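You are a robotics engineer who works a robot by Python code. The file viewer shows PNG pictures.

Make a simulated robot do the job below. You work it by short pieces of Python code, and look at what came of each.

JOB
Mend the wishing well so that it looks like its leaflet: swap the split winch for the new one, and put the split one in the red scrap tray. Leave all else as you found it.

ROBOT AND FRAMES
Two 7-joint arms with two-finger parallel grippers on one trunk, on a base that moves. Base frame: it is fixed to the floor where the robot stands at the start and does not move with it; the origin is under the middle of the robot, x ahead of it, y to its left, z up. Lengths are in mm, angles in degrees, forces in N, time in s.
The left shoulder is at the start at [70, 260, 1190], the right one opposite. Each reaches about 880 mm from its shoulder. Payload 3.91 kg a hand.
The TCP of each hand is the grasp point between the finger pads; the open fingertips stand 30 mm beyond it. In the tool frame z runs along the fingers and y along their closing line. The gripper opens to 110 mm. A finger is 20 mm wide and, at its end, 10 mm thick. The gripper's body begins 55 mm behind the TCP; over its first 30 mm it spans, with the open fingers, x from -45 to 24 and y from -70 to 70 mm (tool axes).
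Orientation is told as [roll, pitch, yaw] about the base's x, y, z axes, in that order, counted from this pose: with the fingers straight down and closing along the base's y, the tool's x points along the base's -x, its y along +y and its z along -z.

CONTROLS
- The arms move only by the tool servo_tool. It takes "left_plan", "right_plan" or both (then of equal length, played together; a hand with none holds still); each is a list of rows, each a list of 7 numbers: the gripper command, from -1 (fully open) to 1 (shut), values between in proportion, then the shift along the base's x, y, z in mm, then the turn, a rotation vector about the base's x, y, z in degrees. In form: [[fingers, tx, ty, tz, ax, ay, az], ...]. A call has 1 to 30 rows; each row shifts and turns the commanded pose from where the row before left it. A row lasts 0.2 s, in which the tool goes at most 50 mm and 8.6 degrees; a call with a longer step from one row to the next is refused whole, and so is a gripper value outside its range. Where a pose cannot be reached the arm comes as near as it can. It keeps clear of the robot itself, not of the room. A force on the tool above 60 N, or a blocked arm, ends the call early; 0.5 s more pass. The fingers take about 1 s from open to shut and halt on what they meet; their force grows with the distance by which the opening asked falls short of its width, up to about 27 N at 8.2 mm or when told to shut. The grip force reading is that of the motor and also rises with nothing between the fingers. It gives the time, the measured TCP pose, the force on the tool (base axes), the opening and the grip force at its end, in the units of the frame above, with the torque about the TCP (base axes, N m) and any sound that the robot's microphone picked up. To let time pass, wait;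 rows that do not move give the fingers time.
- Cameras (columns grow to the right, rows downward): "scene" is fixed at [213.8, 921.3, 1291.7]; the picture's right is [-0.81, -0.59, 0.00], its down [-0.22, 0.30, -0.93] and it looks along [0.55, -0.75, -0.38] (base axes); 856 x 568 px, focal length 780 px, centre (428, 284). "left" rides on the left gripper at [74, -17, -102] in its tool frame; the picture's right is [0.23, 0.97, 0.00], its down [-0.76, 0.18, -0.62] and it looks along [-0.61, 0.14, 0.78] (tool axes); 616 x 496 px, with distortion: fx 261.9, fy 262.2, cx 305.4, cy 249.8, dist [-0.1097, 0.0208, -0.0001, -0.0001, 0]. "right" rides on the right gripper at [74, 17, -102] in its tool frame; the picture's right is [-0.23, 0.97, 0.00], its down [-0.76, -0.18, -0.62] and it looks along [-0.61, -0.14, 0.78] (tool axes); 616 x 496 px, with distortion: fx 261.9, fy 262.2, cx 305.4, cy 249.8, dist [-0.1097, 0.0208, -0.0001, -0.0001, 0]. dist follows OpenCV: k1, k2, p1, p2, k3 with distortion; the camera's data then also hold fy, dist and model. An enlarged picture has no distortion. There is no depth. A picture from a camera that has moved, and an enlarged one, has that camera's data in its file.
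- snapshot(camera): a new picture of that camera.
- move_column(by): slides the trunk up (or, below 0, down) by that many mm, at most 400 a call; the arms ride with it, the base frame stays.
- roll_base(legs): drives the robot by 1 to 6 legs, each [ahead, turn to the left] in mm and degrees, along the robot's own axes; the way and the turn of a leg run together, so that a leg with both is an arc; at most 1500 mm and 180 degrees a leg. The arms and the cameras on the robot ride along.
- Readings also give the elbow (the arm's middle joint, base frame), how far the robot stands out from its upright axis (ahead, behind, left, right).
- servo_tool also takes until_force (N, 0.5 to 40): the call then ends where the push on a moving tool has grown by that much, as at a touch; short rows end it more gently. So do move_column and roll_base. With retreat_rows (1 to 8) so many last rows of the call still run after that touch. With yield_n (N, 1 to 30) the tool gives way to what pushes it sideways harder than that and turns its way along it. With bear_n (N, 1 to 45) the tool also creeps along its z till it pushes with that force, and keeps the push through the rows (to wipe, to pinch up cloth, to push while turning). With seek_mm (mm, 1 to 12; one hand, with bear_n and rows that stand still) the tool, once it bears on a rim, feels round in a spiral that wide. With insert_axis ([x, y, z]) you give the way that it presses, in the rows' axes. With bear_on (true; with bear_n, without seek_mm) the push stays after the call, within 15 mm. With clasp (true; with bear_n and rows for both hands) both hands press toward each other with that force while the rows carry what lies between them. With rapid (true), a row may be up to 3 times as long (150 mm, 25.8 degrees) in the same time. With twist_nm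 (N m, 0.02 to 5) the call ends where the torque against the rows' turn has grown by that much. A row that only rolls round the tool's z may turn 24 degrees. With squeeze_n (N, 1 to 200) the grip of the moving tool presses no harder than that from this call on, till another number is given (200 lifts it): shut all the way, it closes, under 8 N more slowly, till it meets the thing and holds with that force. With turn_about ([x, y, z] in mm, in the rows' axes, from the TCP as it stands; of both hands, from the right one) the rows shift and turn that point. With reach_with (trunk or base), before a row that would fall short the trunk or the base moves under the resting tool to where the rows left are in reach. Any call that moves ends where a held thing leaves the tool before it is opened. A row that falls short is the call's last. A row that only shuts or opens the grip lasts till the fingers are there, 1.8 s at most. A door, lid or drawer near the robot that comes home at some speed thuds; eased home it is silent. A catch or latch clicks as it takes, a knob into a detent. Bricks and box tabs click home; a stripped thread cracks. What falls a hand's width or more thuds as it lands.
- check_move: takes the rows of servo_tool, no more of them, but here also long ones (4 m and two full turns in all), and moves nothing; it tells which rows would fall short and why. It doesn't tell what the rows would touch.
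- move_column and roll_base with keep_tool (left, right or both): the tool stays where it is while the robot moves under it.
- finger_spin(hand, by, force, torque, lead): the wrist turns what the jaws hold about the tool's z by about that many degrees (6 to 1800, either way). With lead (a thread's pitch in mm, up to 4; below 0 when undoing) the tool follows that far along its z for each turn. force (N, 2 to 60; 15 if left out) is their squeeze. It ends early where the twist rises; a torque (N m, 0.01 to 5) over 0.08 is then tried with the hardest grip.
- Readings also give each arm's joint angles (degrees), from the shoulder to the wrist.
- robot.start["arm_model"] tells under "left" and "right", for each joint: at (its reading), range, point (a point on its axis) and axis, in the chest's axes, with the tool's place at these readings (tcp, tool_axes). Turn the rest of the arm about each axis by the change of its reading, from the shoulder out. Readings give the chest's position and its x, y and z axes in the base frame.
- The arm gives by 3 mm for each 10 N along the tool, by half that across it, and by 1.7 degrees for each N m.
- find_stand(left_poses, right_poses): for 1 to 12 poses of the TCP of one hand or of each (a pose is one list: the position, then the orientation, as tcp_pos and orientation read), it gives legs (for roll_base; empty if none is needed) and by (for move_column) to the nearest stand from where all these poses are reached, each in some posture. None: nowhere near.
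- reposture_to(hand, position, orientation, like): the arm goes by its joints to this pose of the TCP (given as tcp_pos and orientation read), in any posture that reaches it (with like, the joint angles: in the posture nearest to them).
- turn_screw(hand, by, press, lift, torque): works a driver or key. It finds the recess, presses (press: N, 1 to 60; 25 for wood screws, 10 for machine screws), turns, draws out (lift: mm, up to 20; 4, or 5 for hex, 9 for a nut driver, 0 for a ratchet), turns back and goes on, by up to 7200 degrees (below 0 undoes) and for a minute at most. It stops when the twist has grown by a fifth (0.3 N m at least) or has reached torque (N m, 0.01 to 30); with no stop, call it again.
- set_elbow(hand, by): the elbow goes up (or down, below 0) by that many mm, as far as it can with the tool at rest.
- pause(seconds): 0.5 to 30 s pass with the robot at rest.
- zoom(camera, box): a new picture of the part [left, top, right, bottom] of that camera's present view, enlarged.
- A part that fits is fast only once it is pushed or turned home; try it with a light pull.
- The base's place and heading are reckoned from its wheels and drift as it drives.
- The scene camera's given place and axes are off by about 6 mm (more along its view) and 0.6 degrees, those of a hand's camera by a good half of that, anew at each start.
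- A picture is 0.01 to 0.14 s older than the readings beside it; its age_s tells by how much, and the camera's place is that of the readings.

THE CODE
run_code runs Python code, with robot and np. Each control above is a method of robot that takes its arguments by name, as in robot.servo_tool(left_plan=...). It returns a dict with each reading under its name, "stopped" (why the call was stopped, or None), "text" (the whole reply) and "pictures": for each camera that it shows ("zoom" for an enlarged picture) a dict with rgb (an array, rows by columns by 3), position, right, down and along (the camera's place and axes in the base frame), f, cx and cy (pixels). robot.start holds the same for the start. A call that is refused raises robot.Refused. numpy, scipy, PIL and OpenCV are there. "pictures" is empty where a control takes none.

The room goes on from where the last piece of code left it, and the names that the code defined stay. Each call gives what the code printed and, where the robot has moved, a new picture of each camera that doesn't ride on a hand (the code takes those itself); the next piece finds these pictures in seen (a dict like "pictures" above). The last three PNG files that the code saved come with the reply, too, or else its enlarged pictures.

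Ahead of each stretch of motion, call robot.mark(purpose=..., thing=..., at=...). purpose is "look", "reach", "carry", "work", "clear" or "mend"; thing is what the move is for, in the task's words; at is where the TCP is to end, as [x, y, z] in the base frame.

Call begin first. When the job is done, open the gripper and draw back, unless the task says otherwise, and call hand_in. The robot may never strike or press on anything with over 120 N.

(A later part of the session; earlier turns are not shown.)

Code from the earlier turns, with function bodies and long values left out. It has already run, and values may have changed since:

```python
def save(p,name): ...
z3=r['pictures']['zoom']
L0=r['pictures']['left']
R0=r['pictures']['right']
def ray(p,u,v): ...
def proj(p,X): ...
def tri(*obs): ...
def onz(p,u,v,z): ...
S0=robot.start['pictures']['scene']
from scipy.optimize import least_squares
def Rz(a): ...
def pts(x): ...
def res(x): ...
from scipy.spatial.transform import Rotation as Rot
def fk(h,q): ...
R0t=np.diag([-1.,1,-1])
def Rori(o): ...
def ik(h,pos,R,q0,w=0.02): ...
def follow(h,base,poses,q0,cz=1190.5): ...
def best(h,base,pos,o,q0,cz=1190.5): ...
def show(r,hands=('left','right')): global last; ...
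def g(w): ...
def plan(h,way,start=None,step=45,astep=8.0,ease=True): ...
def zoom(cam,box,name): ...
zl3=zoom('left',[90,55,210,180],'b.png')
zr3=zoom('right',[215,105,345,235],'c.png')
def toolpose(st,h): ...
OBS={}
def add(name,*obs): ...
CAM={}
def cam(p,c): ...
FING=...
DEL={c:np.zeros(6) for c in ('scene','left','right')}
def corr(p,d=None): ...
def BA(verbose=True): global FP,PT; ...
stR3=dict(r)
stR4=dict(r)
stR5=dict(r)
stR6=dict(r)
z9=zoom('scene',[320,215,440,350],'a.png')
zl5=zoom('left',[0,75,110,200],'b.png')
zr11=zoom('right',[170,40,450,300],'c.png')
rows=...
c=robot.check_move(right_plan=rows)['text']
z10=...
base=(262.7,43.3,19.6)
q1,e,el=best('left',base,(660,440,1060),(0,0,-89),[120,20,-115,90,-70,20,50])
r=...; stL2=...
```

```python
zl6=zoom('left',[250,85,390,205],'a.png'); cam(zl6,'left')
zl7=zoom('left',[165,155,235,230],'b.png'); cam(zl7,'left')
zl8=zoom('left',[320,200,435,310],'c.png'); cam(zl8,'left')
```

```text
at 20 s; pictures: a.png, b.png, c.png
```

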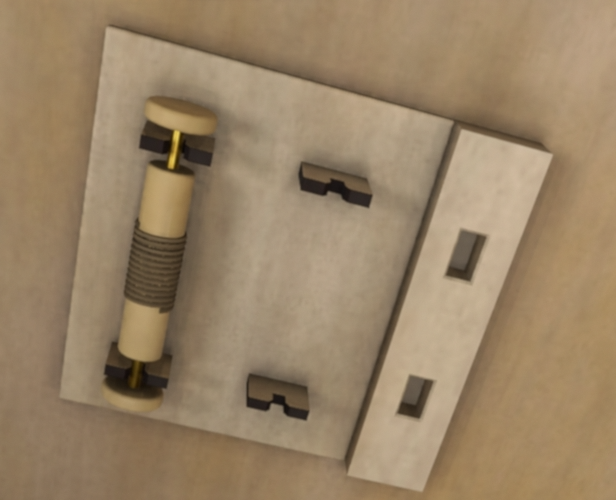

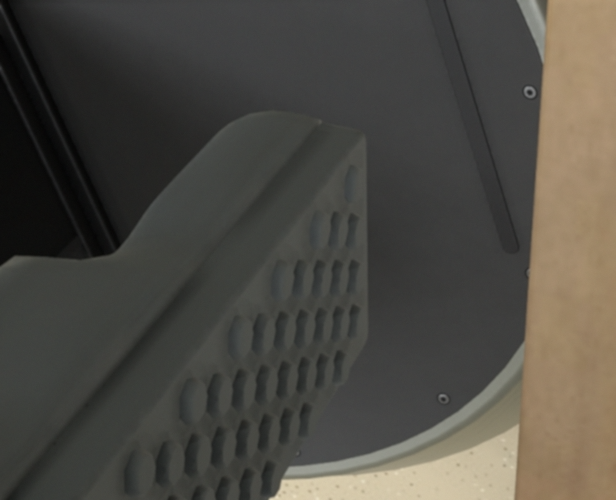

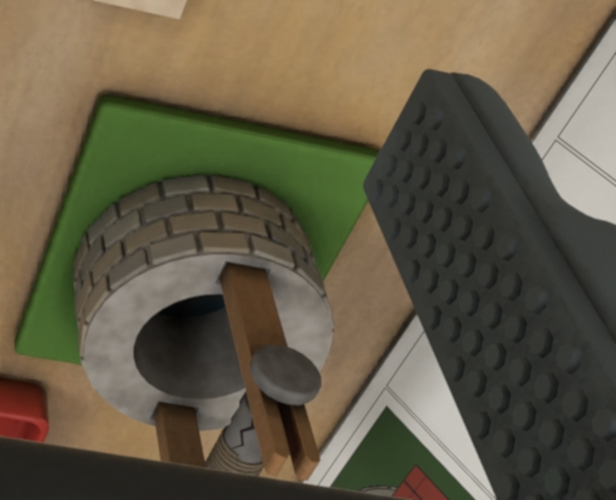

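```python
add('plate x-y+',(zl6,106,28)); add('plate x-y-',(zl6,60,397)); add('blk x+y+',(zl6,552,154)); add('blk x+y-',(zl6,422,492))
add('sock+',(zl6,466,256)); add('sock-',(zl6,416,397)); add('post y+ base',(zl8,225,262))
add('old disc+',(z10,280,354),(zl8,286,377),(zl5,128,379))
FING+=[(zl7,stL2,'left',1,-1,365,135),(zl7,stL2,'left',-1,-1,368,340),(zl8,stL2,'left',1,1,427,69),(zl8,stL2,'left',-1,1,364,186)]
def vkey(p): return tuple(np.round(p['position'],1))
VD={}
def corr(p,d=None,vd=None):
    if d is None: d=DEL[CAM[id(p)]]; vd=VD.get(vkey(p),np.zeros(6))
    if vd is not None: d=d+vd
    Rn=np.stack([p['right'],p['down'],p['along']],1); Rc=Rn@Rot.from_rotvec(d[3:],degrees=True).as_matrix()
    q={k:v for k,v in p.items() if k!='rgb'}
    q.update(position=np.array(p['position'])+Rn@d[:3],right=Rc[:,0],down=Rc[:,1],along=Rc[:,2]); return q
def BA(verbose=True):
    global PT,FP
    ks=list(OBS); X0=[tri(*OBS[k])[0] for k in ks]
    vs=sorted({vkey(p) for k in ks for p,_,_ in OBS[k] if CAM[id(p)]!='scene'}); nv=len(vs); o0=21+6*nv
    cs=['scene','left','right']; sig={'scene':[8,8,10,.7,.7,.7],'left':[2.5,2.5,3.5,.35,.35,.35],'right':[2.5,2.5,3.5,.35,.35,.35]}
    def f(x,lab=None):
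        D={c:x[6*i:6*i+6] for i,c in enumerate(cs)}; V={v:x[21+6*i:27+6*i] for i,v in enumerate(vs)}; r=[]; cache={}
        def C(p):
            if id(p) not in cache: cache[id(p)]=corr(p,D[CAM[id(p)]],V.get(vkey(p)))
            return cache[id(p)]
        for c in cs: r+=list(D[c]/sig[c])
        for v in vs: r+=list(V[v]/[.8,.8,.8,.12,.12,.12])
        hw,tz,go=x[18:21]; r+=[(hw-10)/0.7,(tz-30)/0.5,go/0.5]
        for i,k in enumerate(ks):
            X=x[o0+3*i:o0+3+3*i]
            for p,u,v in OBS[k]:
                dist=np.linalg.norm(X-p['position']); s=np.hypot(1.2,0.3*p['f']/dist)
                e=proj(C(p),X)[0]-[u,v]; r+=list(e/s)
                if lab is not None: lab.append((k,CAM[id(p)],(e*dist/p['f']).round(1)))
        for p,st,h,sx,sy,u,v in FING:
            pT,RT=toolpose(st,h); X=pT+RT@np.array([sx*hw,sy*(st[h+'_gripper_width']/2+go),tz])
            e=proj(corr(p,D[h]),X)[0]-[u,v]; s=0.25*p['f']/145; r+=list(e/s)
            if lab is not None: lab.append(('finger',h,(e*145/p['f']).round(1)))
        return np.array(r)
    s=least_squares(f,np.r_[np.zeros(18),10,30,0,np.zeros(6*nv),np.ravel(X0)],loss='soft_l1',max_nfev=25)
    for i,c in enumerate(cs): DEL[c]=s.x[6*i:6*i+6]; print(c,DEL[c].round(2))
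    for i,v in enumerate(vs):
        VD[v]=s.x[21+6*i:27+6*i]
        if verbose: print([float(a) for a in v],VD[v].round(2))
    FP=s.x[18:21]; print('finger',FP.round(2))
    PT={k:s.x[o0+3*i:o0+3+3*i] for i,k in enumerate(ks)}
    lab=[];f(s.x,lab)
    if verbose:
        for k in ks: print(k,PT[k].round(1),[(c[0],e.tolist()) for kk,c,e in lab if kk==k])
        print([e.tolist() for kk,c,e in lab if kk=='finger'])
BA()
def onx(p,u,v,x):
    o,d=ray(p,u,v); return (o+d*(x-o[0])/d[0]).round(1)
def ony(p,u,v,y):
    o,d=ray(p,u,v); return (o+d*(y-o[1])/d[1]).round(1)
c=corr(z10); xx=PT['old disc+'][0]
print('post tops',onx(c,307,213,xx),onx(c,507,116,xx+1),'rope',onx(c,418,286,xx+.6))
```

```text
scene [-3.37 -2.74  3.02 -0.21  0.03  0.27]
left [ 1.73  2.17  3.15  0.06 -0.26  0.1 ]
right [-1.25 -1.21  6.13 -0.03 -0.16 -0.18]
[460.7, 576.9, 1249.3] [-0.03  0.14  0.01 -0.02 -0.   -0.02]
[462.0, 576.2, 1250.9] [-0.12 -0.32  0.    0.02  0.01  0.01]
[472.6, 165.8, 1255.9] [ 0.07  0.06  0.18 -0.02 -0.    0.  ]
[639.0, 514.8, 1161.7] [-0.19 -0.92 -0.25  0.1  -0.06 -0.01]
[804.4, 320.1, 1114.7] [-0.31 -0.02 -0.58 -0.01 -0.   -0.01]
[807.9, 317.0, 1053.6] [ 0.72  0.82  0.49 -0.02  0.01  0.01]
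finger [ 9.65 29.93  0.6 ]
roof x-y+ bot [762.7 296.8 932.8] [('r', [-0.1, 0.0]), ('l', [0.3, 0.3]), ('s', [0.2, -0.1])]
roof x-y+ top [762.6 296.4 942.7] [('r', [-0.1, 0.5]), ('l', [0.1, -0.2]), ('s', [0.3, -0.0]), ('r', [0.0, -0.1]), ('r', [0.0, -0.1])]
roof x-y- bot [764.2 188.7 932.5] [('r', [-0.0, -0.0]), ('s', [-0.0, -0.0])]
roof x-y- top [764.3 188.3 942.2] [('r', [0.1, 0.0]), ('s', [0.1, -0.0]), ('r', [0.1, -0.0])]
apex y- [792.5 189.6 967.1] [('r', [0.1, -0.8]), ('s', [-0.2, -0.1]), ('r', [0.1, 0.4])]
apex y+ [791.3 296.9 966.5] [('s', [-0.3, -0.1]), ('r', [-0.2, -0.2]), ('l', [-0.0, -1.1]), ('r', [0.1, 0.2])]
roof x+y+ top [819.4 297.3 942.7] [('s', [-0.2, 0.0]), ('r', [-0.1, 0.1]), ('r', [-0.0, 0.0])]
post y+ base [783.  284.3 856.8] [('r', [0.3, -0.1]), ('l', [-0.5, 0.1]), ('s', [-0.1, 0.4]), ('l', [-0.0, 0.4])]
post y- base [784.1 212.1 857.1] [('r', [0.0, 0.4]), ('s', [0.1, 0.1])]
plate x-y- [608.8 346.5 801.6] [('r', [0.1, 0.3]), ('l', [0.1, -0.9]), ('s', [-0.1, 0.1]), ('l', [0.1, 0.1])]
plate x-y+ [606.8 466.2 801.7] [('r', [-0.1, -0.5]), ('l', [-1.2, -0.3]), ('s', [-0.2, -0.1]), ('l', [0.2, -0.6])]
blk x+y- [748.1 348.5 814. ] [('r', [-0.3, -0.2]), ('l', [0.4, 1.0]), ('s', [0.0, -0.2]), ('l', [-0.3, -0.1])]
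blk x+y+ [747.1 468.4 813.6] [('l', [0.0, 0.2]), ('s', [0.1, 0.0]), ('l', [0.1, -0.0])]
sock- [733.  383.3 813.7] [('r', [0.0, 0.4]), ('l', [0.0, 0.2]), ('s', [-0.0, 0.2]), ('l', [-0.5, 0.2])]
sock+ [732.3 433.3 813.9] [('l', [-0.0, 0.6]), ('s', [-0.0, 0.1]), ('l', [-0.2, 0.1])]
table corner [578.2  41.6 797.3] [('r', [-0.0, -0.2]), ('s', [-1.8, -0.3])]
old disc+ [793.3 286.7 910.4] [('s', [0.4, -0.1]), ('l', [0.4, -0.3]), ('l', [-0.0, 0.1])]
[[-0.1, -0.0], [0.1, 0.0], [-0.0, 0.2], [0.0, -0.5], [0.1, -0.1], [0.0, 0.1], [0.0, 0.0], [-0.1, 0.1]]
post tops [793.3 276.4 940.5] [794.3 204.3 940.5] rope [793.9 238.7 909.6]
at 20 s; pictures: none, as the robot has not moved
```

```python
robot.mark(purpose='reach',thing='split winch',at=[793,242,975])
rows=plan('left',[((780,262,1005),(0,0,-89.2),g(42),42),((793,242,975),(0,0,-89.2),g(42),20)])
c=robot.check_move(left_plan=rows)['text']; print(c)
if 'every row' in c:
    r=robot.servo_tool(left_plan=rows); show(r,['left']); stL3=dict(r)
    L3=robot.snapshot(camera='left')['pictures']['left']; cam(L3,'left'); save(L3,'a.png')
    zl9=zoom('left',[225,110,385,270],'b.png'); cam(zl9,'left')
```

```text
every row is in reach
t 22.0 stopped None
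left [793.1, 243.3, 973.8] [-0.1, 0.2, -89.3] F [0.7, 0.2, -0.3] T [0.04, -0.01, 0.02] w 41.8 g 0.1 q [109.5, -4.8, -117.5, 74.6, -67.0, 26.2, 61.0]
at 22 s; pictures: scene, a.png, b.png
```

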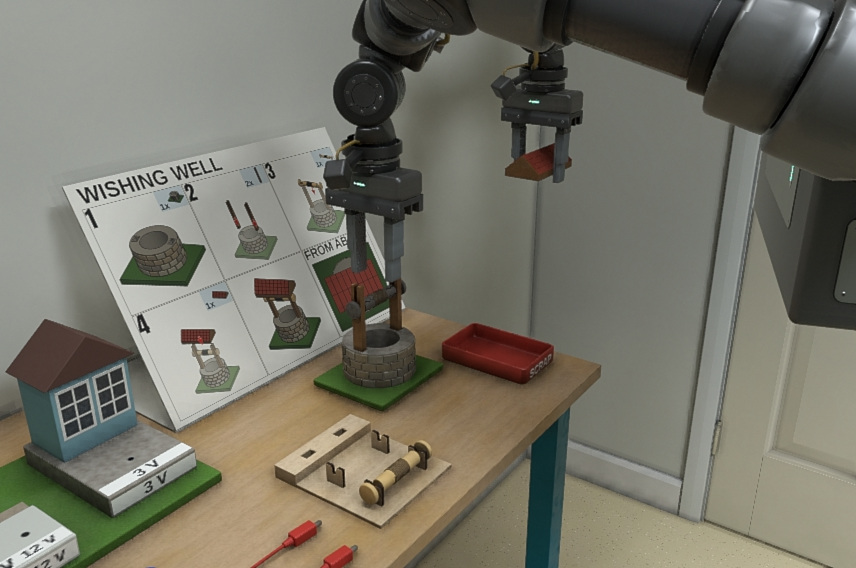

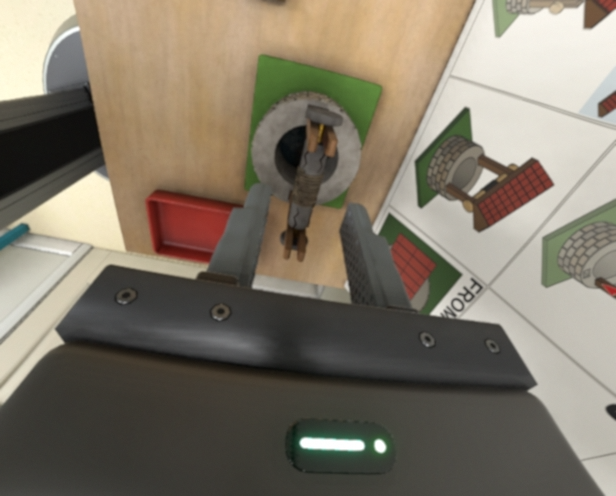

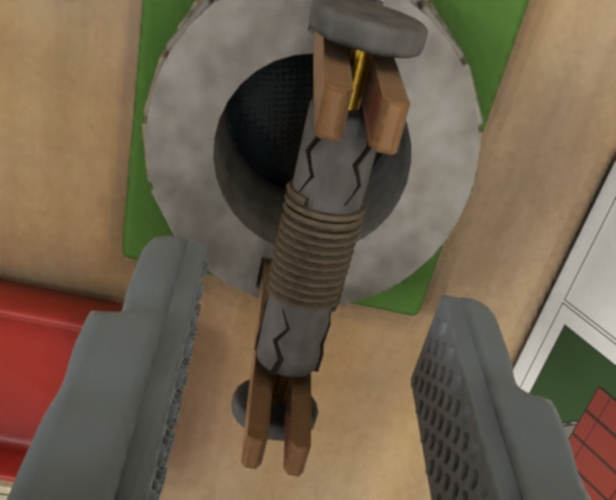

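```python
zl10=zoom('left',[290,95,355,165],'a.png'); cam(zl10,'left')
zl11=zoom('left',[265,205,330,270],'b.png'); cam(zl11,'left')
z11=zoom('scene',[325,250,440,335],'c.png'); cam(z11,'scene')
```

```text
at 22 s; pictures: a.png, b.png, c.png
```

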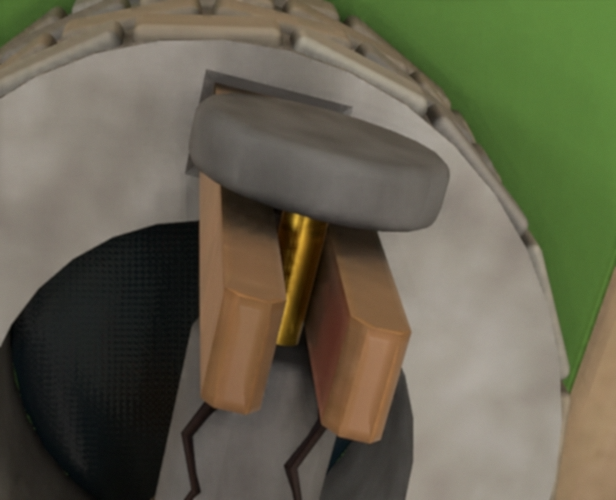

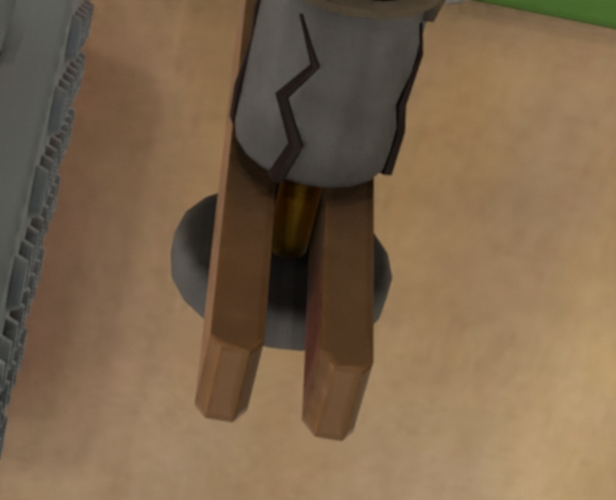

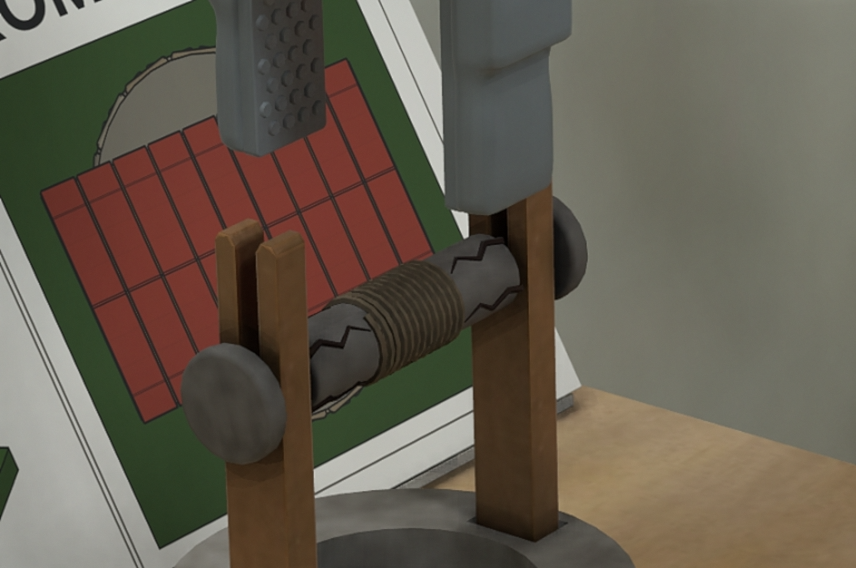

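```python
add('prong y+x-',(zl10,240,354),(z10,323,217),(z11,281,236))
add('prong y+x+',(zl10,366,387),(z10,290,208),(z11,239,224))
add('prong y-x-',(zl11,226,384),(z10,524,121))
add('prong y-x+',(zl11,337,403),(z10,491,112))
FING+=[(zl9,stL3,'left',1,1,445,296),(zl9,stL3,'left',-1,1,412,377)]
BA(False)
for k in PT:
    if 'prong' in k or 'disc' in k: print(k,PT[k].round(1))
zz=PT['old disc+'][2]
print('axle',onz(corr(zl10),305,216,zz),onz(corr(zl10),288,343,zz),onz(corr(zl11),298,188,zz),onz(corr(zl11),289,252,zz))
print('axle width',onz(corr(zl10),280,214,zz),onz(corr(zl10),326,222,zz))
print('slot edges',onz(corr(zl10),286,303,939),onz(corr(zl10),346,315,939),onz(corr(zl10),222,288,939),onz(corr(zl10),410,333,939))
print('rope sides',onz(corr(zl9),277,238,zz),onz(corr(zl9),352,256,zz))
print('disc sides',onz(corr(zl10),192,140,zz),onz(corr(zl10),447,190,zz),onz(corr(zl11),171,255,zz),onz(corr(zl11),391,285,zz))
```

```text
scene [-2.37 -4.88  0.44 -0.18 -0.09  0.16]
left [ 0.86  1.99 -0.25 -0.07 -0.01 -0.07]
right [-1.31 -0.97  1.55 -0.2  -0.13 -0.27]
finger [ 9.95 30.01  2.04]
old disc+ [793.6 288.  913.2]
prong y+x- [788.3 278.6 943.9]
prong y+x+ [798.1 278.6 943.8]
prong y-x- [790.  205.2 943.3]
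prong y-x+ [799.7 205.4 943.4]
axle [793.8 282.8 913.2] [795.2 272.3 913.2] [795.1 206.5 913.2] [795.9 198.7 913.2]
axle width [791.6 282.4 913.2] [795.7 282.8 913.2]
slot edges [791.2 281.7 939. ] [795.9 282.  939. ] [786.3 281.6 939. ] [800.9 281.9 939. ]
rope sides [786.2 242.1 913.2] [803.4 241.9 913.2]
disc sides [782.8 286.2 913.2] [805.  287.7 913.2] [784.5 195.5 913.2] [806.9 197.2 913.2]
at 22 s; pictures: none, as the robot has not moved
```

```python
for p,st,h,sx,sy,u,v in FING:
    pT,RT=toolpose(st,h)
    out=[]
    for q in (p,corr(p,DEL[h])):
        o,d=ray(q,u,v); o=RT.T@(o-pT); d=RT.T@d; out.append((o+d*(30-o[2])/d[2]).round(2))
    print(h,st[h+'_gripper_width']/2,sx,sy,*out, (RT.T@(p['position']-pT)).round(2))
zl12=zoom('left',[235,170,290,225],'a.png'); cam(zl12,'left')
zl13=zoom('left',[325,190,380,245],'b.png'); cam(zl13,'left')
```

```text
right 41.85 1 -1 [  9.54 -42.45  30.  ] [  9.83 -43.72  30.  ] [  72.39   17.06 -103.28]
right 41.85 -1 -1 [-10.46 -42.59  30.  ] [-10.   -43.84  30.  ] [  72.39   17.06 -103.28]
right 41.85 1 1 [ 9.54 46.1  30.  ] [10.26 43.83 30.  ] [  72.39   17.06 -103.28]
right 41.85 -1 1 [-11.47  46.    30.  ] [-10.49  43.79  30.  ] [  72.39   17.06 -103.28]
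left 55.0 1 -1 [ 11.94 -57.93  30.  ] [  9.8  -57.25  30.  ] [  74.68  -19.48 -100.4 ]
left 55.0 -1 -1 [ -7.28 -57.77  30.  ] [ -9.66 -57.08  30.  ] [  74.68  -19.48 -100.4 ]
left 55.0 1 1 [12.44 54.47 30.  ] [10.45 56.44 30.  ] [  74.68  -19.48 -100.4 ]
left 55.0 -1 1 [-6.96 54.57 30.  ] [-9.19 56.58 30.  ] [  74.68  -19.48 -100.4 ]
left 20.9 1 1 [10.37 23.06 30.  ] [ 8.34 24.66 30.  ] [  73.17  -17.49 -101.21]
left 20.9 -1 1 [-8.28 22.61 30.  ] [-10.55  24.23  30.  ] [  73.17  -17.49 -101.21]
at 22 s; pictures: a.png, b.png
```

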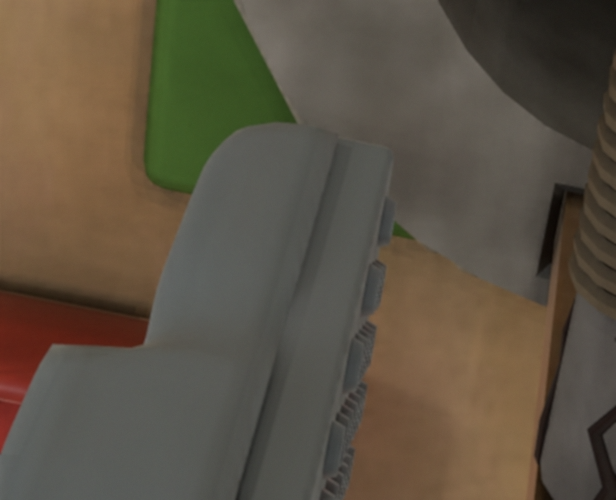

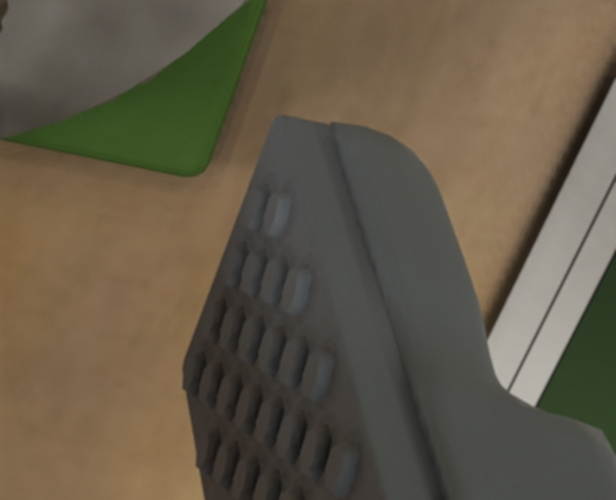

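```python
r=robot.snapshot(camera='left'); print(r.keys()); print(r['text'])
for h,p in (('left',L0),('right',R0)):
    pT,RT=toolpose(robot.start,h); print(h,(RT.T@(p['position']-pT)).round(2),(RT.T@np.stack([p['right'],p['down'],p['along']],1)).round(4))
print(r['pictures']['left']['position'],L3['position'],zl9['position'],zl13['position'])
c=robot.check_move(left_plan=[[g(42),0,0,-1,0,0,0]]); print(c.keys()); print(c['text'])
```

```text
dict_keys(['stopped', 'text', 'taken', 'pictures'])
taken
left [  75.03  -17.67 -102.8 ] [[ 0.2261 -0.7619 -0.6069]
 [ 0.9741  0.1779  0.1395]
 [ 0.0016 -0.6228  0.7824]]
right [  73.8    18.52 -103.13] [[-0.2297 -0.7608 -0.607 ]
 [ 0.9733 -0.1805 -0.142 ]
 [-0.0016 -0.6234  0.7819]]
[ 774.9  315.9 1075.3] [ 774.9  315.9 1075.3] [ 774.9  315.9 1075.3] [ 774.9  315.9 1075.3]
dict_keys(['stopped', 'text', 'every row is in reach', 'pictures'])
every row is in reach
at 22 s; pictures: scene
```

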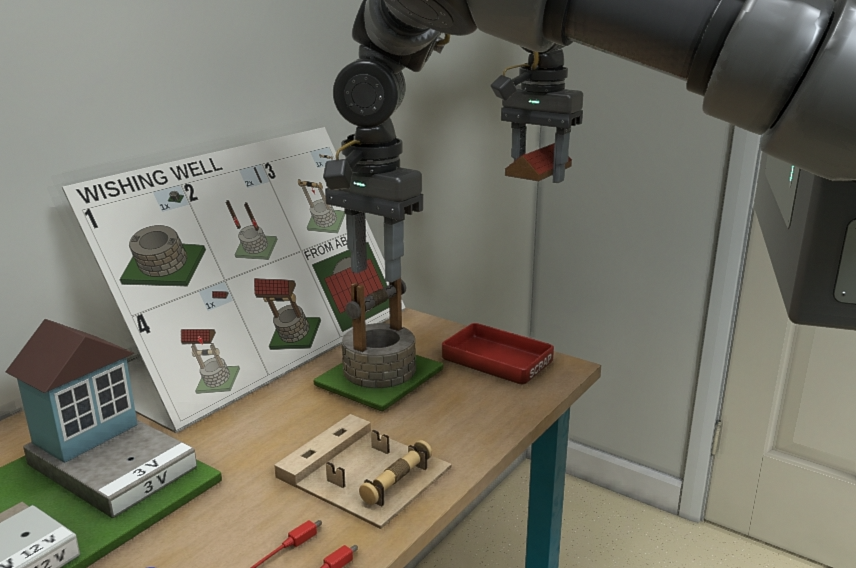

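```python
def mount(h):
    s=1 if h=='left' else -1
    r=np.array([0.228*s,0.9737,0]);r/=np.linalg.norm(r); a=np.array([-0.607,0.142*s,0.782]); a-=r*(a@r); a/=np.linalg.norm(a)
    return np.array([74,-17*s,-102.]),np.stack([r,np.cross(a,r),a],1)
def tool_from_pic(p,h,vd=False):
    pm,Rm=mount(h)
    if vd: p=corr(p,np.zeros(6),VD.get(vkey(p),np.zeros(6)))
    Rc=np.stack([p['right'],p['down'],p['along']],1); RT=Rc@Rm.T
    return np.array(p['position'])-RT@pm,RT
def ori(RT): return Rot.from_matrix(RT@R0t.T).as_euler('xyz',degrees=True)
FING=[f for f in FING if f[0] is not zl9]+[(zl12,stL3,'left',1,-1,392,148),(zl13,stL3,'left',1,1,279,115),(zl13,stL3,'left',-1,1,183,364)]
F2=[]
for p,st,h,sx,sy,u,v in FING:
    pT,RT=tool_from_pic(p,h); st2=dict(st); st2[h+'_tcp_pos']=pT; st2[h+'_orientation']=ori(RT); F2.append((p,st2,h,sx,sy,u,v))
    o,d=ray(p,u,v); o=RT.T@(o-pT); d=RT.T@d
    print(h,st[h+'_gripper_width']/2,sx,sy,(o+d*(30-o[2])/d[2]).round(2),pT.round(1),ori(RT).round(2))
FING=F2
BA()
```

```text
right 41.85 1 -1 [ 11.53 -42.07  30.  ] [ 788.9  246.2 1012.4] [-4.000e-02  2.500e-01 -8.875e+01]
right 41.85 -1 -1 [ -8.3  -42.21  30.  ] [ 788.9  246.2 1012.4] [-4.000e-02  2.500e-01 -8.875e+01]
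right 41.85 1 1 [11.66 45.68 30.  ] [ 788.9  246.2 1012.4] [-4.000e-02  2.500e-01 -8.875e+01]
right 41.85 -1 1 [-9.16 45.61 30.  ] [ 788.9  246.2 1012.4] [-4.000e-02  2.500e-01 -8.875e+01]
left 55.0 1 -1 [ 10.17 -55.6   30.  ] [ 657.2  441.1 1059.6] [-2.000e-01 -1.000e-02 -8.881e+01]
left 55.0 -1 -1 [ -9.3 -55.4  30. ] [ 657.2  441.1 1059.6] [-2.000e-01 -1.000e-02 -8.881e+01]
left 55.0 1 1 [10.81 58.34 30.  ] [ 657.2  441.1 1059.6] [-2.000e-01 -1.000e-02 -8.881e+01]
left 55.0 -1 1 [-8.88 58.51 30.  ] [ 657.2  441.1 1059.6] [-2.000e-01 -1.000e-02 -8.881e+01]
left 20.9 1 -1 [ 10.62 -21.03  30.  ] [792.5 242.6 972.9] [ -0.09   0.31 -89.39]
left 20.9 1 1 [10.72 23.51 30.  ] [792.5 242.6 972.9] [ -0.09   0.31 -89.39]
left 20.9 -1 1 [-8.66 23.41 30.  ] [792.5 242.6 972.9] [ -0.09   0.31 -89.39]
scene [-3.33 -3.42  5.68 -0.21  0.05  0.18]
left [-1.   -0.42  2.95 -0.15 -0.2   0.1 ]
right [-0.57  1.12  5.6   0.16 -0.25 -0.17]
[460.7, 576.9, 1249.3] [-0.04  0.27  0.04 -0.04  0.   -0.05]
[462.0, 576.2, 1250.9] [ 0.31 -0.   -0.33  0.05  0.04 -0.05]
[472.6, 165.8, 1255.9] [-0.13 -0.35  0.37  0.03 -0.03  0.01]
[639.0, 514.8, 1161.7] [ 0.71  0.19  0.01 -0.04  0.04  0.03]
[774.9, 315.9, 1075.3] [-0.2   0.36 -0.1  -0.02 -0.02  0.  ]
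[804.4, 320.1, 1114.7] [-0.79 -0.54 -0.25  0.03 -0.02 -0.02]
[807.9, 317.0, 1053.6] [ 0.23  0.19  0.47 -0.01  0.    0.01]
finger [ 9.7  29.94  0.82]
roof x-y+ bot [762.2 296.2 933.4] [('r', [-0.1, -0.2]), ('l', [0.2, 0.8]), ('s', [0.3, -0.1])]
roof x-y+ top [762.1 295.7 943.2] [('r', [-0.2, 0.2]), ('l', [0.0, 0.2]), ('s', [0.4, 0.0]), ('r', [-0.1, -0.1]), ('r', [0.0, -0.2])]
roof x-y- bot [763.9 188.4 933.2] [('r', [-0.0, -0.1]), ('s', [-0.0, -0.0])]
roof x-y- top [764.  187.9 942.8] [('r', [0.0, -0.0]), ('s', [0.1, -0.1]), ('r', [0.1, -0.2])]
apex y- [792.2 189.1 967.7] [('r', [0.0, -0.9]), ('s', [-0.2, -0.2]), ('r', [0.1, 0.1])]
apex y+ [791.  296.  966.8] [('s', [-0.2, -0.0]), ('r', [-0.2, -0.2]), ('l', [-0.1, -0.6]), ('r', [0.2, 0.1])]
roof x+y+ top [819.3 296.5 942.9] [('s', [-0.4, 0.0]), ('r', [-0.0, 0.2]), ('r', [-0.2, 0.1])]
post y+ base [782.5 283.6 857.5] [('r', [0.3, -0.0]), ('l', [-0.8, -0.1]), ('s', [-0.1, 0.4]), ('l', [0.1, 0.2])]
post y- base [783.7 211.5 857.9] [('r', [0.1, 0.5]), ('s', [0.1, 0.1])]
plate x-y- [608.5 345.9 802.9] [('r', [0.1, 0.5]), ('l', [0.2, -1.4]), ('s', [-0.1, 0.1]), ('l', [0.1, 0.1])]
plate x-y+ [606.5 465.2 803.1] [('r', [-0.1, -0.6]), ('l', [-0.7, -0.4]), ('s', [-0.2, -0.1]), ('l', [0.2, -0.5])]
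blk x+y- [747.6 347.7 814.9] [('r', [-0.2, -0.1]), ('l', [0.3, 0.7]), ('s', [0.0, -0.2]), ('l', [-0.3, -0.1])]
blk x+y+ [746.1 467.5 814.8] [('l', [0.5, 0.0]), ('s', [0.2, -0.0]), ('l', [0.2, 0.1])]
sock- [732.4 382.5 814.6] [('r', [0.1, 0.4]), ('l', [0.1, 0.0]), ('s', [-0.1, 0.2]), ('l', [-0.3, 0.3])]
sock+ [731.5 432.5 815.1] [('l', [0.3, 0.4]), ('s', [-0.0, 0.0]), ('l', [-0.2, 0.2])]
table corner [577.5  41.3 798.7] [('r', [-0.0, -0.1]), ('s', [-1.0, -0.2])]
old disc+ [792.6 286.1 911. ] [('s', [0.5, -0.1]), ('l', [0.4, -0.3]), ('l', [-0.0, 0.2])]
prong y+x- [786.2 278.2 942.3] [('l', [-0.0, 0.0]), ('s', [-0.1, 0.1]), ('s', [0.0, -0.1])]
prong y+x+ [795.9 278.1 942.2] [('l', [0.0, -0.0]), ('s', [-0.1, 0.0]), ('s', [0.2, -0.0])]
prong y-x- [787.5 205.7 941.8] [('l', [-0.0, 0.0]), ('s', [-0.0, 0.0])]
prong y-x+ [797.1 206.  942. ] [('l', [-0.0, 0.0]), ('s', [-0.1, 0.1])]
[[-0.1, 0.0], [0.0, 0.1], [0.0, 0.2], [0.1, -0.4], [0.0, -0.3], [-0.1, -0.1], [-0.1, -0.0], [-0.2, -0.0], [0.2, 0.1], [-0.0, -0.0], [0.0, 0.3]]
at 22 s; pictures: none, as the robot has not moved
```

```python
def here(h,name=None):
    p=robot.snapshot(camera=h)['pictures'][h]; cam(p,h)
    if name: save(p,name)
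    pT,RT=tool_from_pic(p,h); return pT,ori(RT),p
pT,RT=tool_from_pic(L3,'left',True); print(pT,ori(RT))
robot.mark(purpose='reach',thing='split winch',at=[791.7,242,932])
rows=plan('left',[((791.7,242,932),(0,0,-89.0),g(36),14)],start=(pT,ori(RT)))
r=robot.servo_tool(left_plan=rows); show(r,['left']); stL4=dict(r)
pT,oT,L4=here('left'); print(pT.round(1),oT.round(2))
zl14=zoom('left',[225,90,405,290],'a.png'); cam(zl14,'left')
z12=zoom('scene',[325,250,440,335],'b.png'); cam(z12,'scene')
```

```text
[792.34875261 242.32237812 973.21119793] [ -0.0982967    0.28030712 -89.40428053]
t 23.1 stopped None
left [792.0, 242.4, 932.7] [0.2, -0.1, -89.4] F [0.0, -0.4, 0.5] T [0.0, 0.01, 0.02] w 36.0 g 0.1 q [105.1, -4.6, -118.3, 74.6, -64.9, 22.0, 61.4]
[789.3 243.1 932.5] [ 2.00e-01 -4.00e-02 -8.94e+01]
at 23 s; pictures: scene, a.png, b.png
```

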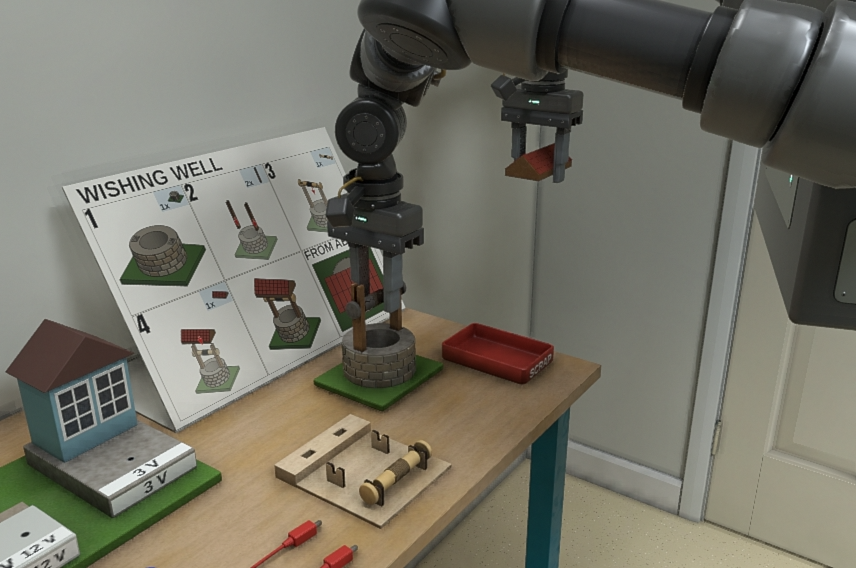

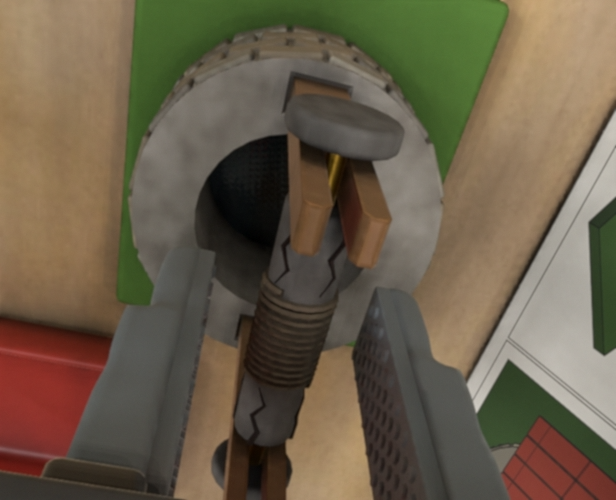

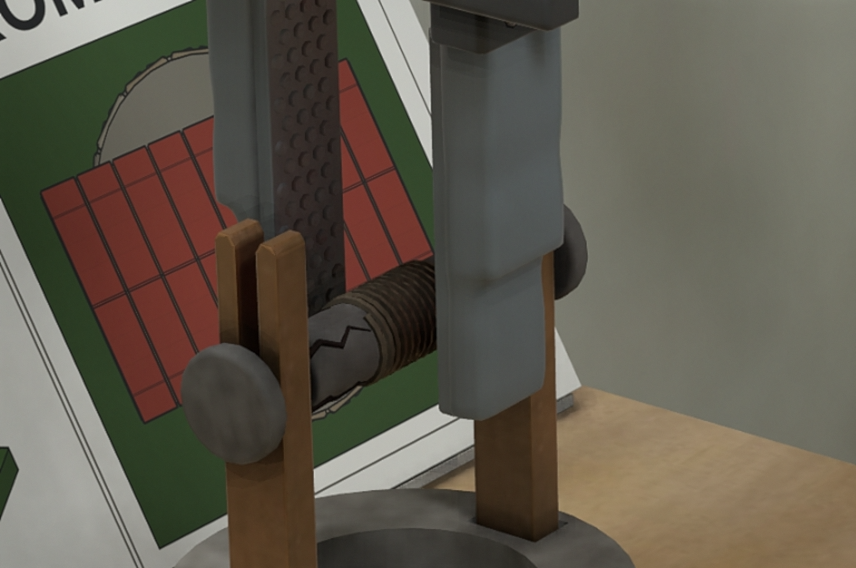

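```python
def intool(p,h,u,v,z):
    pT,RT=tool_from_pic(p,h); o,d=ray(corr(p,DEL[h]),u,v); o=RT.T@(o-pT); d=RT.T@d
    return (o+d*(z-o[2])/d[2]).round(2)
def locate(p,h,obs):
    """tool pose from known points seen in picture p (orientation kept as read)"""
    pT,RT=tool_from_pic(p,h); c=corr(p,DEL[h])
    def f(t):
        q=dict(c); q['position']=c['position']+t[:3]
        return np.r_[np.concatenate([(proj(q,X)[0]-uv)/1.5 for X,uv in obs]),t/1.2]
    s=least_squares(f,np.zeros(3)); return pT+s.x,s.fun.round(1)
for uv,z in [((255,305),21.5),((327,325),21.5),((238,400),21.5),((300,412),21.5),((311,222),-9.7),((371,240),-9.7),((338,156),21.5),((286,117),21.5),((403,138),21.5),((214,251),30),((376,287),30)]: print(uv,intool(zl14,'left',*uv,z))
print(locate(zl14,'left',[(PT['prong y+x-'],(311,222)),(PT['prong y+x+'],(371,240))]))
```

```text
(255, 305) [ 3.39 -8.29 21.5 ]
(327, 325) [ 2.01  8.56 21.5 ]
(238, 400) [-23.81  -7.11  21.5 ]
(300, 412) [-24.08   8.77  21.5 ]
(311, 222) [36.91 -5.32 -9.7 ]
(371, 240) [36.21  4.3  -9.7 ]
(338, 156) [38.28  0.66 21.5 ]
(286, 117) [ 42.79 -10.46  21.5 ]
(403, 138) [44.12 11.49 21.5 ]
(214, 251) [  9.9  -19.21  30.  ]
(376, 287) [ 9.51 18.71 30.  ]
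(array([791.76557174, 241.96484646, 933.37125287]), array([ 0. ,  1.4,  0.3, -1.1,  2. , -1. ,  0.7]))
at 23 s; pictures: none, as the robot has not moved
```

```python
r=robot.servo_tool(left_plan=[[1,0.3,0,0,0,0,0.2],[1,0,0,0,0,0,0],[1,0,0,0,0,0,0]],squeeze_n=15); show(r,['left']); stL5=dict(r)
zl15=zoom('left',[225,90,405,290],'a.png'); cam(zl15,'left'); print(tool_from_pic(zl15,'left')[0])
if 13<r['left_gripper_width']<20 and np.linalg.norm(r['left_wrist_force'])<3:
    robot.mark(purpose='carry',thing='split winch',at=[792,242,988])
    r=robot.servo_tool(left_plan=[[1,0,0,4,0,0,0]]*3,until_force=6); show(r,['left'])
    z13=zoom('scene',[325,250,440,335],'b.png'); cam(z13,'scene')
```

```text
t 24.2 stopped None
left [792.6, 242.2, 932.0] [0.2, -0.2, -88.8] F [-0.5, -0.6, 0.5] T [0.0, 0.01, 0.01] w 14.0 g 5.7 q [105.0, -4.7, -118.3, 74.3, -65.0, 22.0, 61.8]
  >> left_mean force: [-0.1, -0.14, -0.18]
  >> right_mean force: [-0.1, -0.06, -0.27]
[792.65683206 241.96604181 932.6684658 ]
t 25.2 stopped None
left [792.4, 241.9, 943.9] [0.2, -0.1, -88.8] F [-0.9, -0.3, 0.6] T [0.02, 0.0, -0.01] w 13.7 g 14.6 q [106.1, -4.6, -117.7, 74.4, -65.8, 22.9, 61.7]
at 25 s; pictures: scene, a.png, b.png
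```

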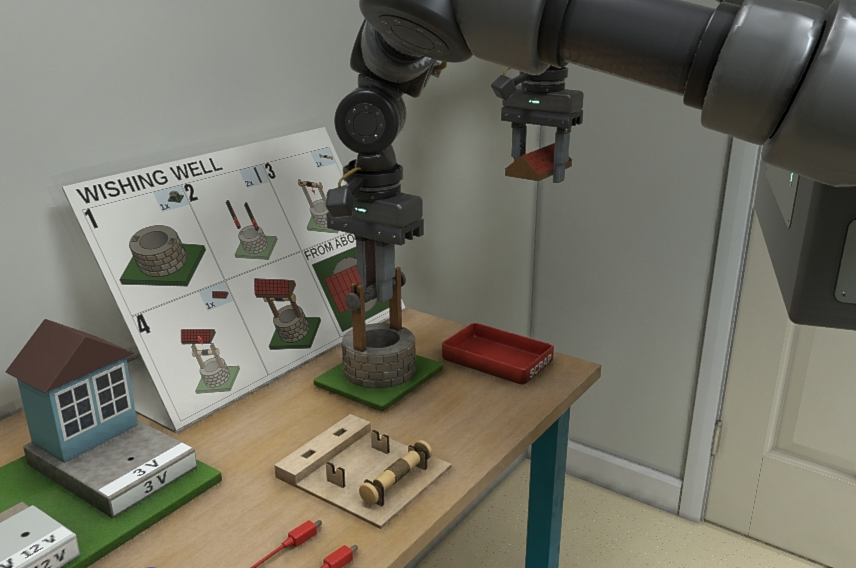

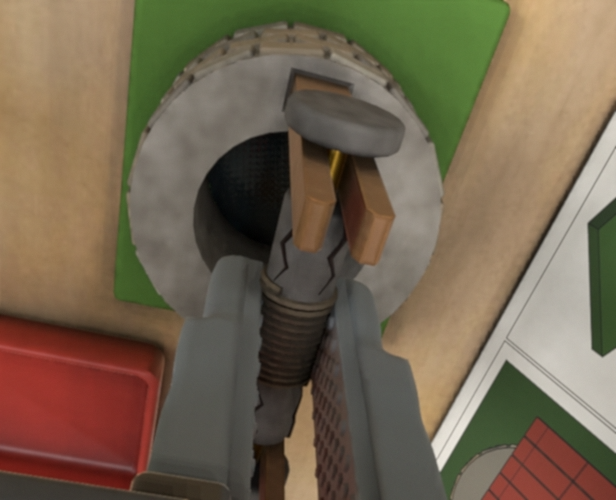

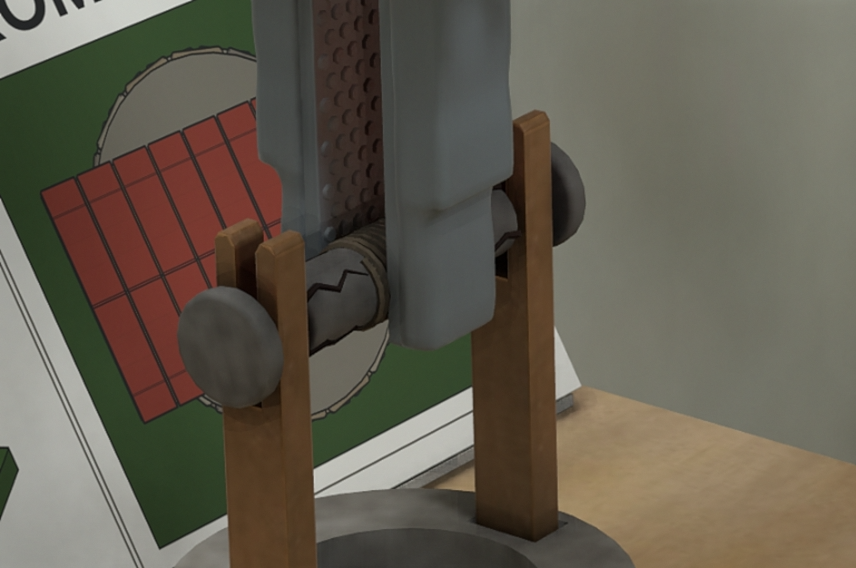

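```python
c3=corr(zr3); cS=corr(S0)
print(tri((c3,159,207),(cS,554,346)),tri((c3,172,449),(cS,475,323)))
T=np.array([onz(c3,u,v,821) for u,v in [(158,207),(347,222),(332,462),(172,449)]]); print(T,T.mean(0))
tc=T.mean(0)
robot.mark(purpose='carry',thing='split winch',at=[float(tc[0]),float(tc[1]),835])
rows=plan('left',[((792.4,241.9,968),(0.2,-0.1,-88.8),1,12),((792.4,241.9,990),(0.2,-0.1,-88.8),1,22),((722,146,982),(0,0,-142),1,40),((tc[0],tc[1],880),(0,0,-179),1,30)])
c=robot.check_move(left_plan=rows)['text']; print(len(rows),c)
if 'every row' in c:
    r=robot.servo_tool(left_plan=rows); show(r); 
    pT,oT,L5=here('left','a.png'); print(pT.round(1),oT.round(2))
    z14=zoom('scene',[420,270,580,400],'b.png'); cam(z14,'scene')
```

```text
(array([632.7,  70. , 822.2]), [0.1, 0.1]) (array([758.6,  70.3, 822.2]), [1.3, 1.3])
[[633.3  69.3 821. ]
 [630.6 153.6 821. ]
 [759.5 154.8 821. ]
 [760.9  70.2 821. ]] [696.075 111.975 821.   ]
16 every row is in reach
t 29.0 stopped None
left [694.5, 111.8, 880.0] [0.0, -0.1, -178.8] F [-0.1, -0.2, 0.3] T [0.02, -0.01, 0.02] w 13.7 g 14.4 q [103.9, -16.4, -119.1, 91.0, -56.7, 12.8, -0.6]
right [767.0, -114.9, 1021.7] [0.0, -0.2, -89.3] F [-0.7, 1.0, -0.1] T [0.01, -0.02, -0.01] w 55.9 g 16.8 q [126.9, 46.2, -122.4, 128.3, -71.5, 16.6, -83.6]
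[695.1 110.9 878.6] [-2.0000e-02 -4.0000e-02 -1.7888e+02]
at 29 s; pictures: scene, a.png, b.png
```

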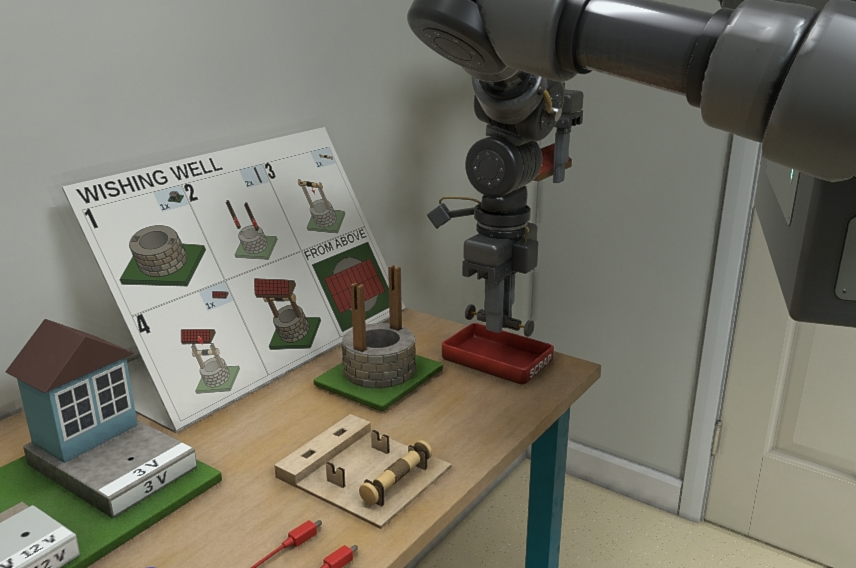

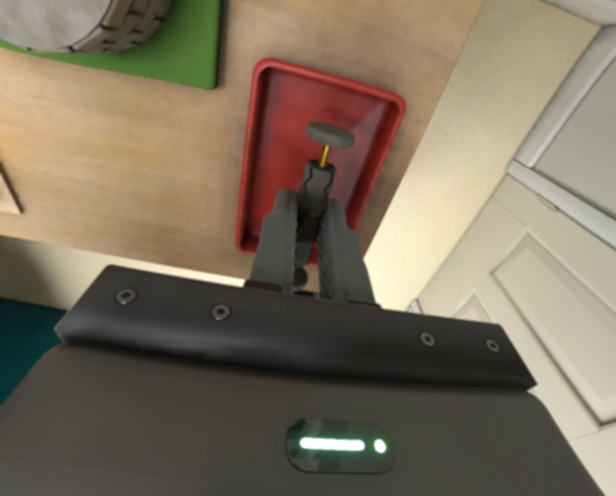

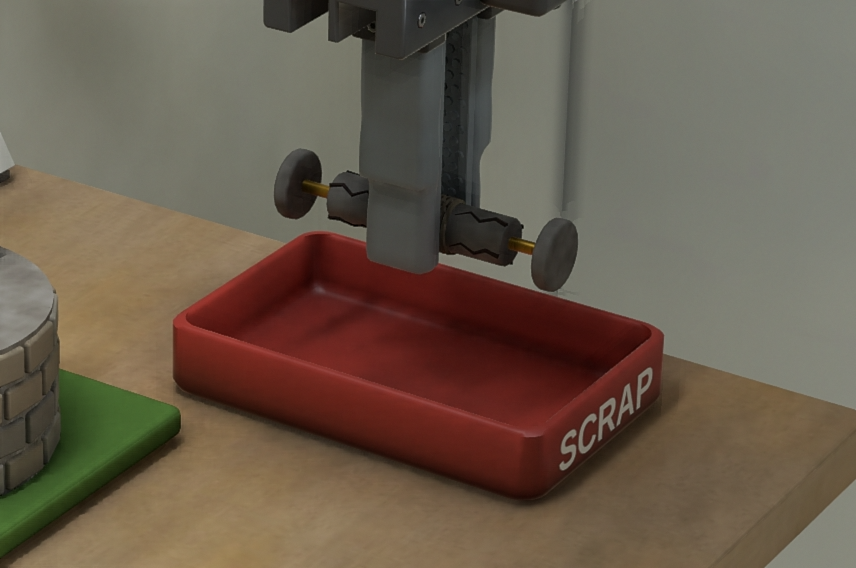

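```python
c=corr(L5); T2=np.array([onz(c,u,v,821) for u,v in [(256,56),(408,97),(235,249)]]); print(T2,(T2[1]+T2[2])/2)
cen=(T2[1]+T2[2])/2
assert np.hypot(cen[0]-695,cen[1]-111)<7
r=robot.servo_tool(left_plan=[[1,0.5,0,-20,0,0,0],[1,0.5,0,-16,0,0,0]]); show(r,['left'])
r=robot.servo_tool(left_plan=[[1,0,0,-2,0,0,0]]*7,until_force=2.0); show(r,['left'])
z15=zoom('scene',[420,290,580,400],'b.png'); cam(z15,'scene')
```

```text
[[759.7 154.  821. ]
 [761.6  71.4 821. ]
 [632.2 152.5 821. ]] [696.9  111.95 821.  ]
t 29.9 stopped None
left [698.8, 111.1, 845.1] [0.0, -0.1, -178.9] F [0.3, -0.7, 0.1] T [0.0, 0.01, 0.03] w 13.7 g 14.7 q [98.2, -16.6, -119.2, 87.5, -58.8, 9.3, -3.9]
t 31.8 stopped stopped in row 7 (left hand): the force on the tool changed by as much as was asked; the commanded pose now lies on the row's line, as far along as the tool got
left [698.4, 111.9, 833.2] [0.0, -0.1, -178.8] F [-0.1, 0.4, 1.5] T [0.0, 0.0, 0.01] w 13.7 g 14.3 q [97.0, -16.8, -120.0, 86.7, -58.3, 8.6, -4.3]
at 32 s; pictures: scene, b.png
```

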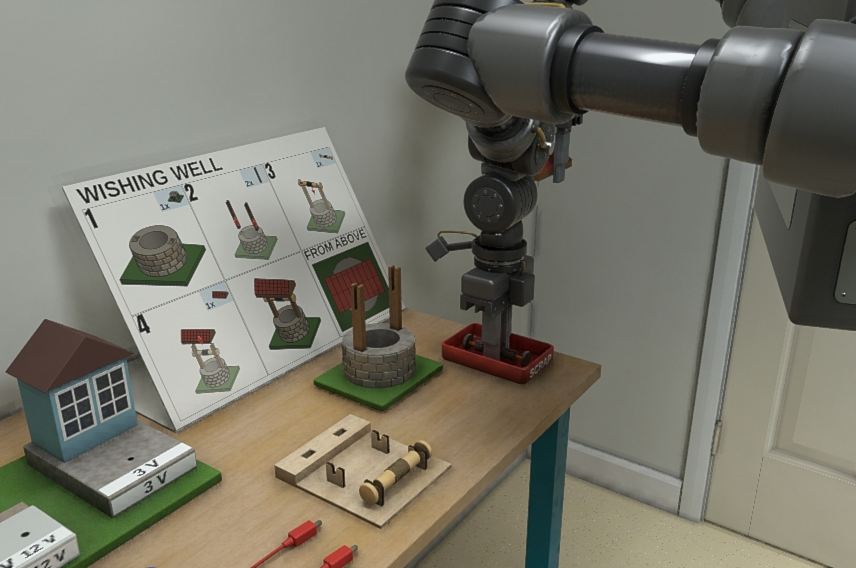

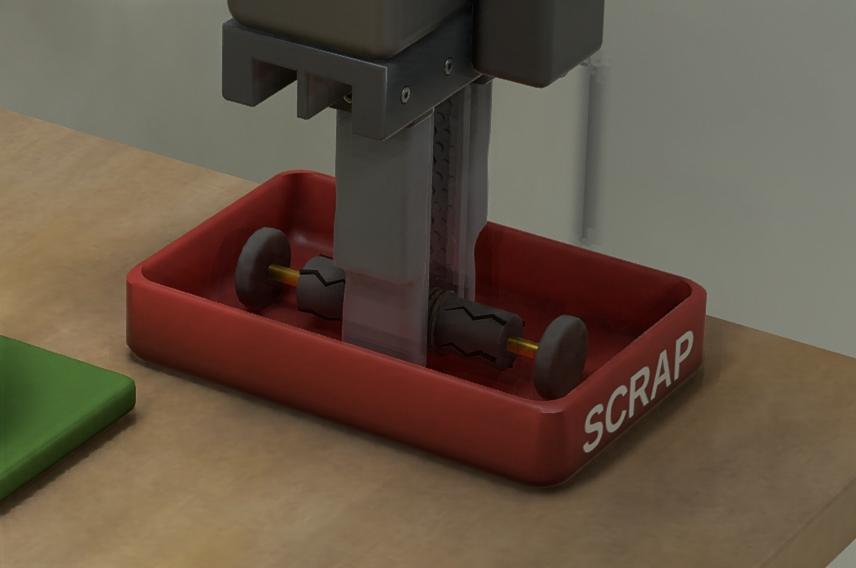

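```python
print('rope',tri((corr(z3),563,297),(corr(zl3),316,195),(corr(zl6),156,266)))
print('axle',[onz(corr(zl6),u,v,819.5) for u,v in [(177,131),(172,167),(137,362),(134,388)]])
nw=tri((corr(z3),563,297),(corr(zl3),316,195),(corr(zl6),156,266))[0]
robot.mark(purpose='clear',thing='split winch',at=[698,112,885])
r=robot.servo_tool(left_plan=[[g(36),0,0,0,0,0,0],[g(36),0,0,5,0,0,0],[g(36),0,0,20,0,0,0],[g(36),-3,5,28,0,0,0]]); show(r,['left'])
robot.mark(purpose='reach',thing='new winch',at=[float(nw[0]),float(nw[1]),880])
rows=plan('left',[((672,200,910),(0,0,-152),g(36),40),((640,370,903),(0,0,-98),g(36),40),((nw[0],nw[1],880),(0,0,-89),g(36),25)])
c=robot.check_move(left_plan=rows)['text']; print(len(rows),c)
if 'every row' in c:
    r=robot.servo_tool(left_plan=rows); show(r,['left'])
    pT,oT,L6=here('left'); print(pT.round(1),oT.round(2))
    zl16=zoom('left',[225,90,405,290],'a.png'); cam(zl16,'left')
    z16=zoom('scene',[420,290,580,400],'b.png'); cam(z16,'scene')
    z17=zoom('scene',[340,410,460,520],'c.png'); cam(z17,'scene')
```

```text
rope (array([634.3, 405.1, 818.9]), [0.3, 1.1, 0.8])
axle [array([632.8, 446.3, 819.5]), array([633.3, 436.2, 819.5]), array([633.9, 373. , 819.5]), array([634.5, 363.5, 819.5])]
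t 33.6 stopped None
left [694.6, 117.0, 885.9] [0.0, -0.1, -178.8] F [1.0, -0.1, -0.4] T [0.04, 0.0, -0.03] w 35.9 g 0.0 q [102.7, -14.3, -115.2, 91.7, -61.3, 11.6, -2.3]
13 every row is in reach
t 36.7 stopped None
left [633.5, 405.7, 882.4] [0.3, -0.1, -89.4] F [0.4, -0.1, -0.1] T [0.0, 0.06, 0.02] w 35.9 g 0.1 q [101.1, 29.6, -117.0, 114.0, -66.5, 0.2, 63.1]
[632.5 404.7 883.3] [  0.2   -0.   -89.49]
at 37 s; pictures: scene, a.png, b.png, c.png
```

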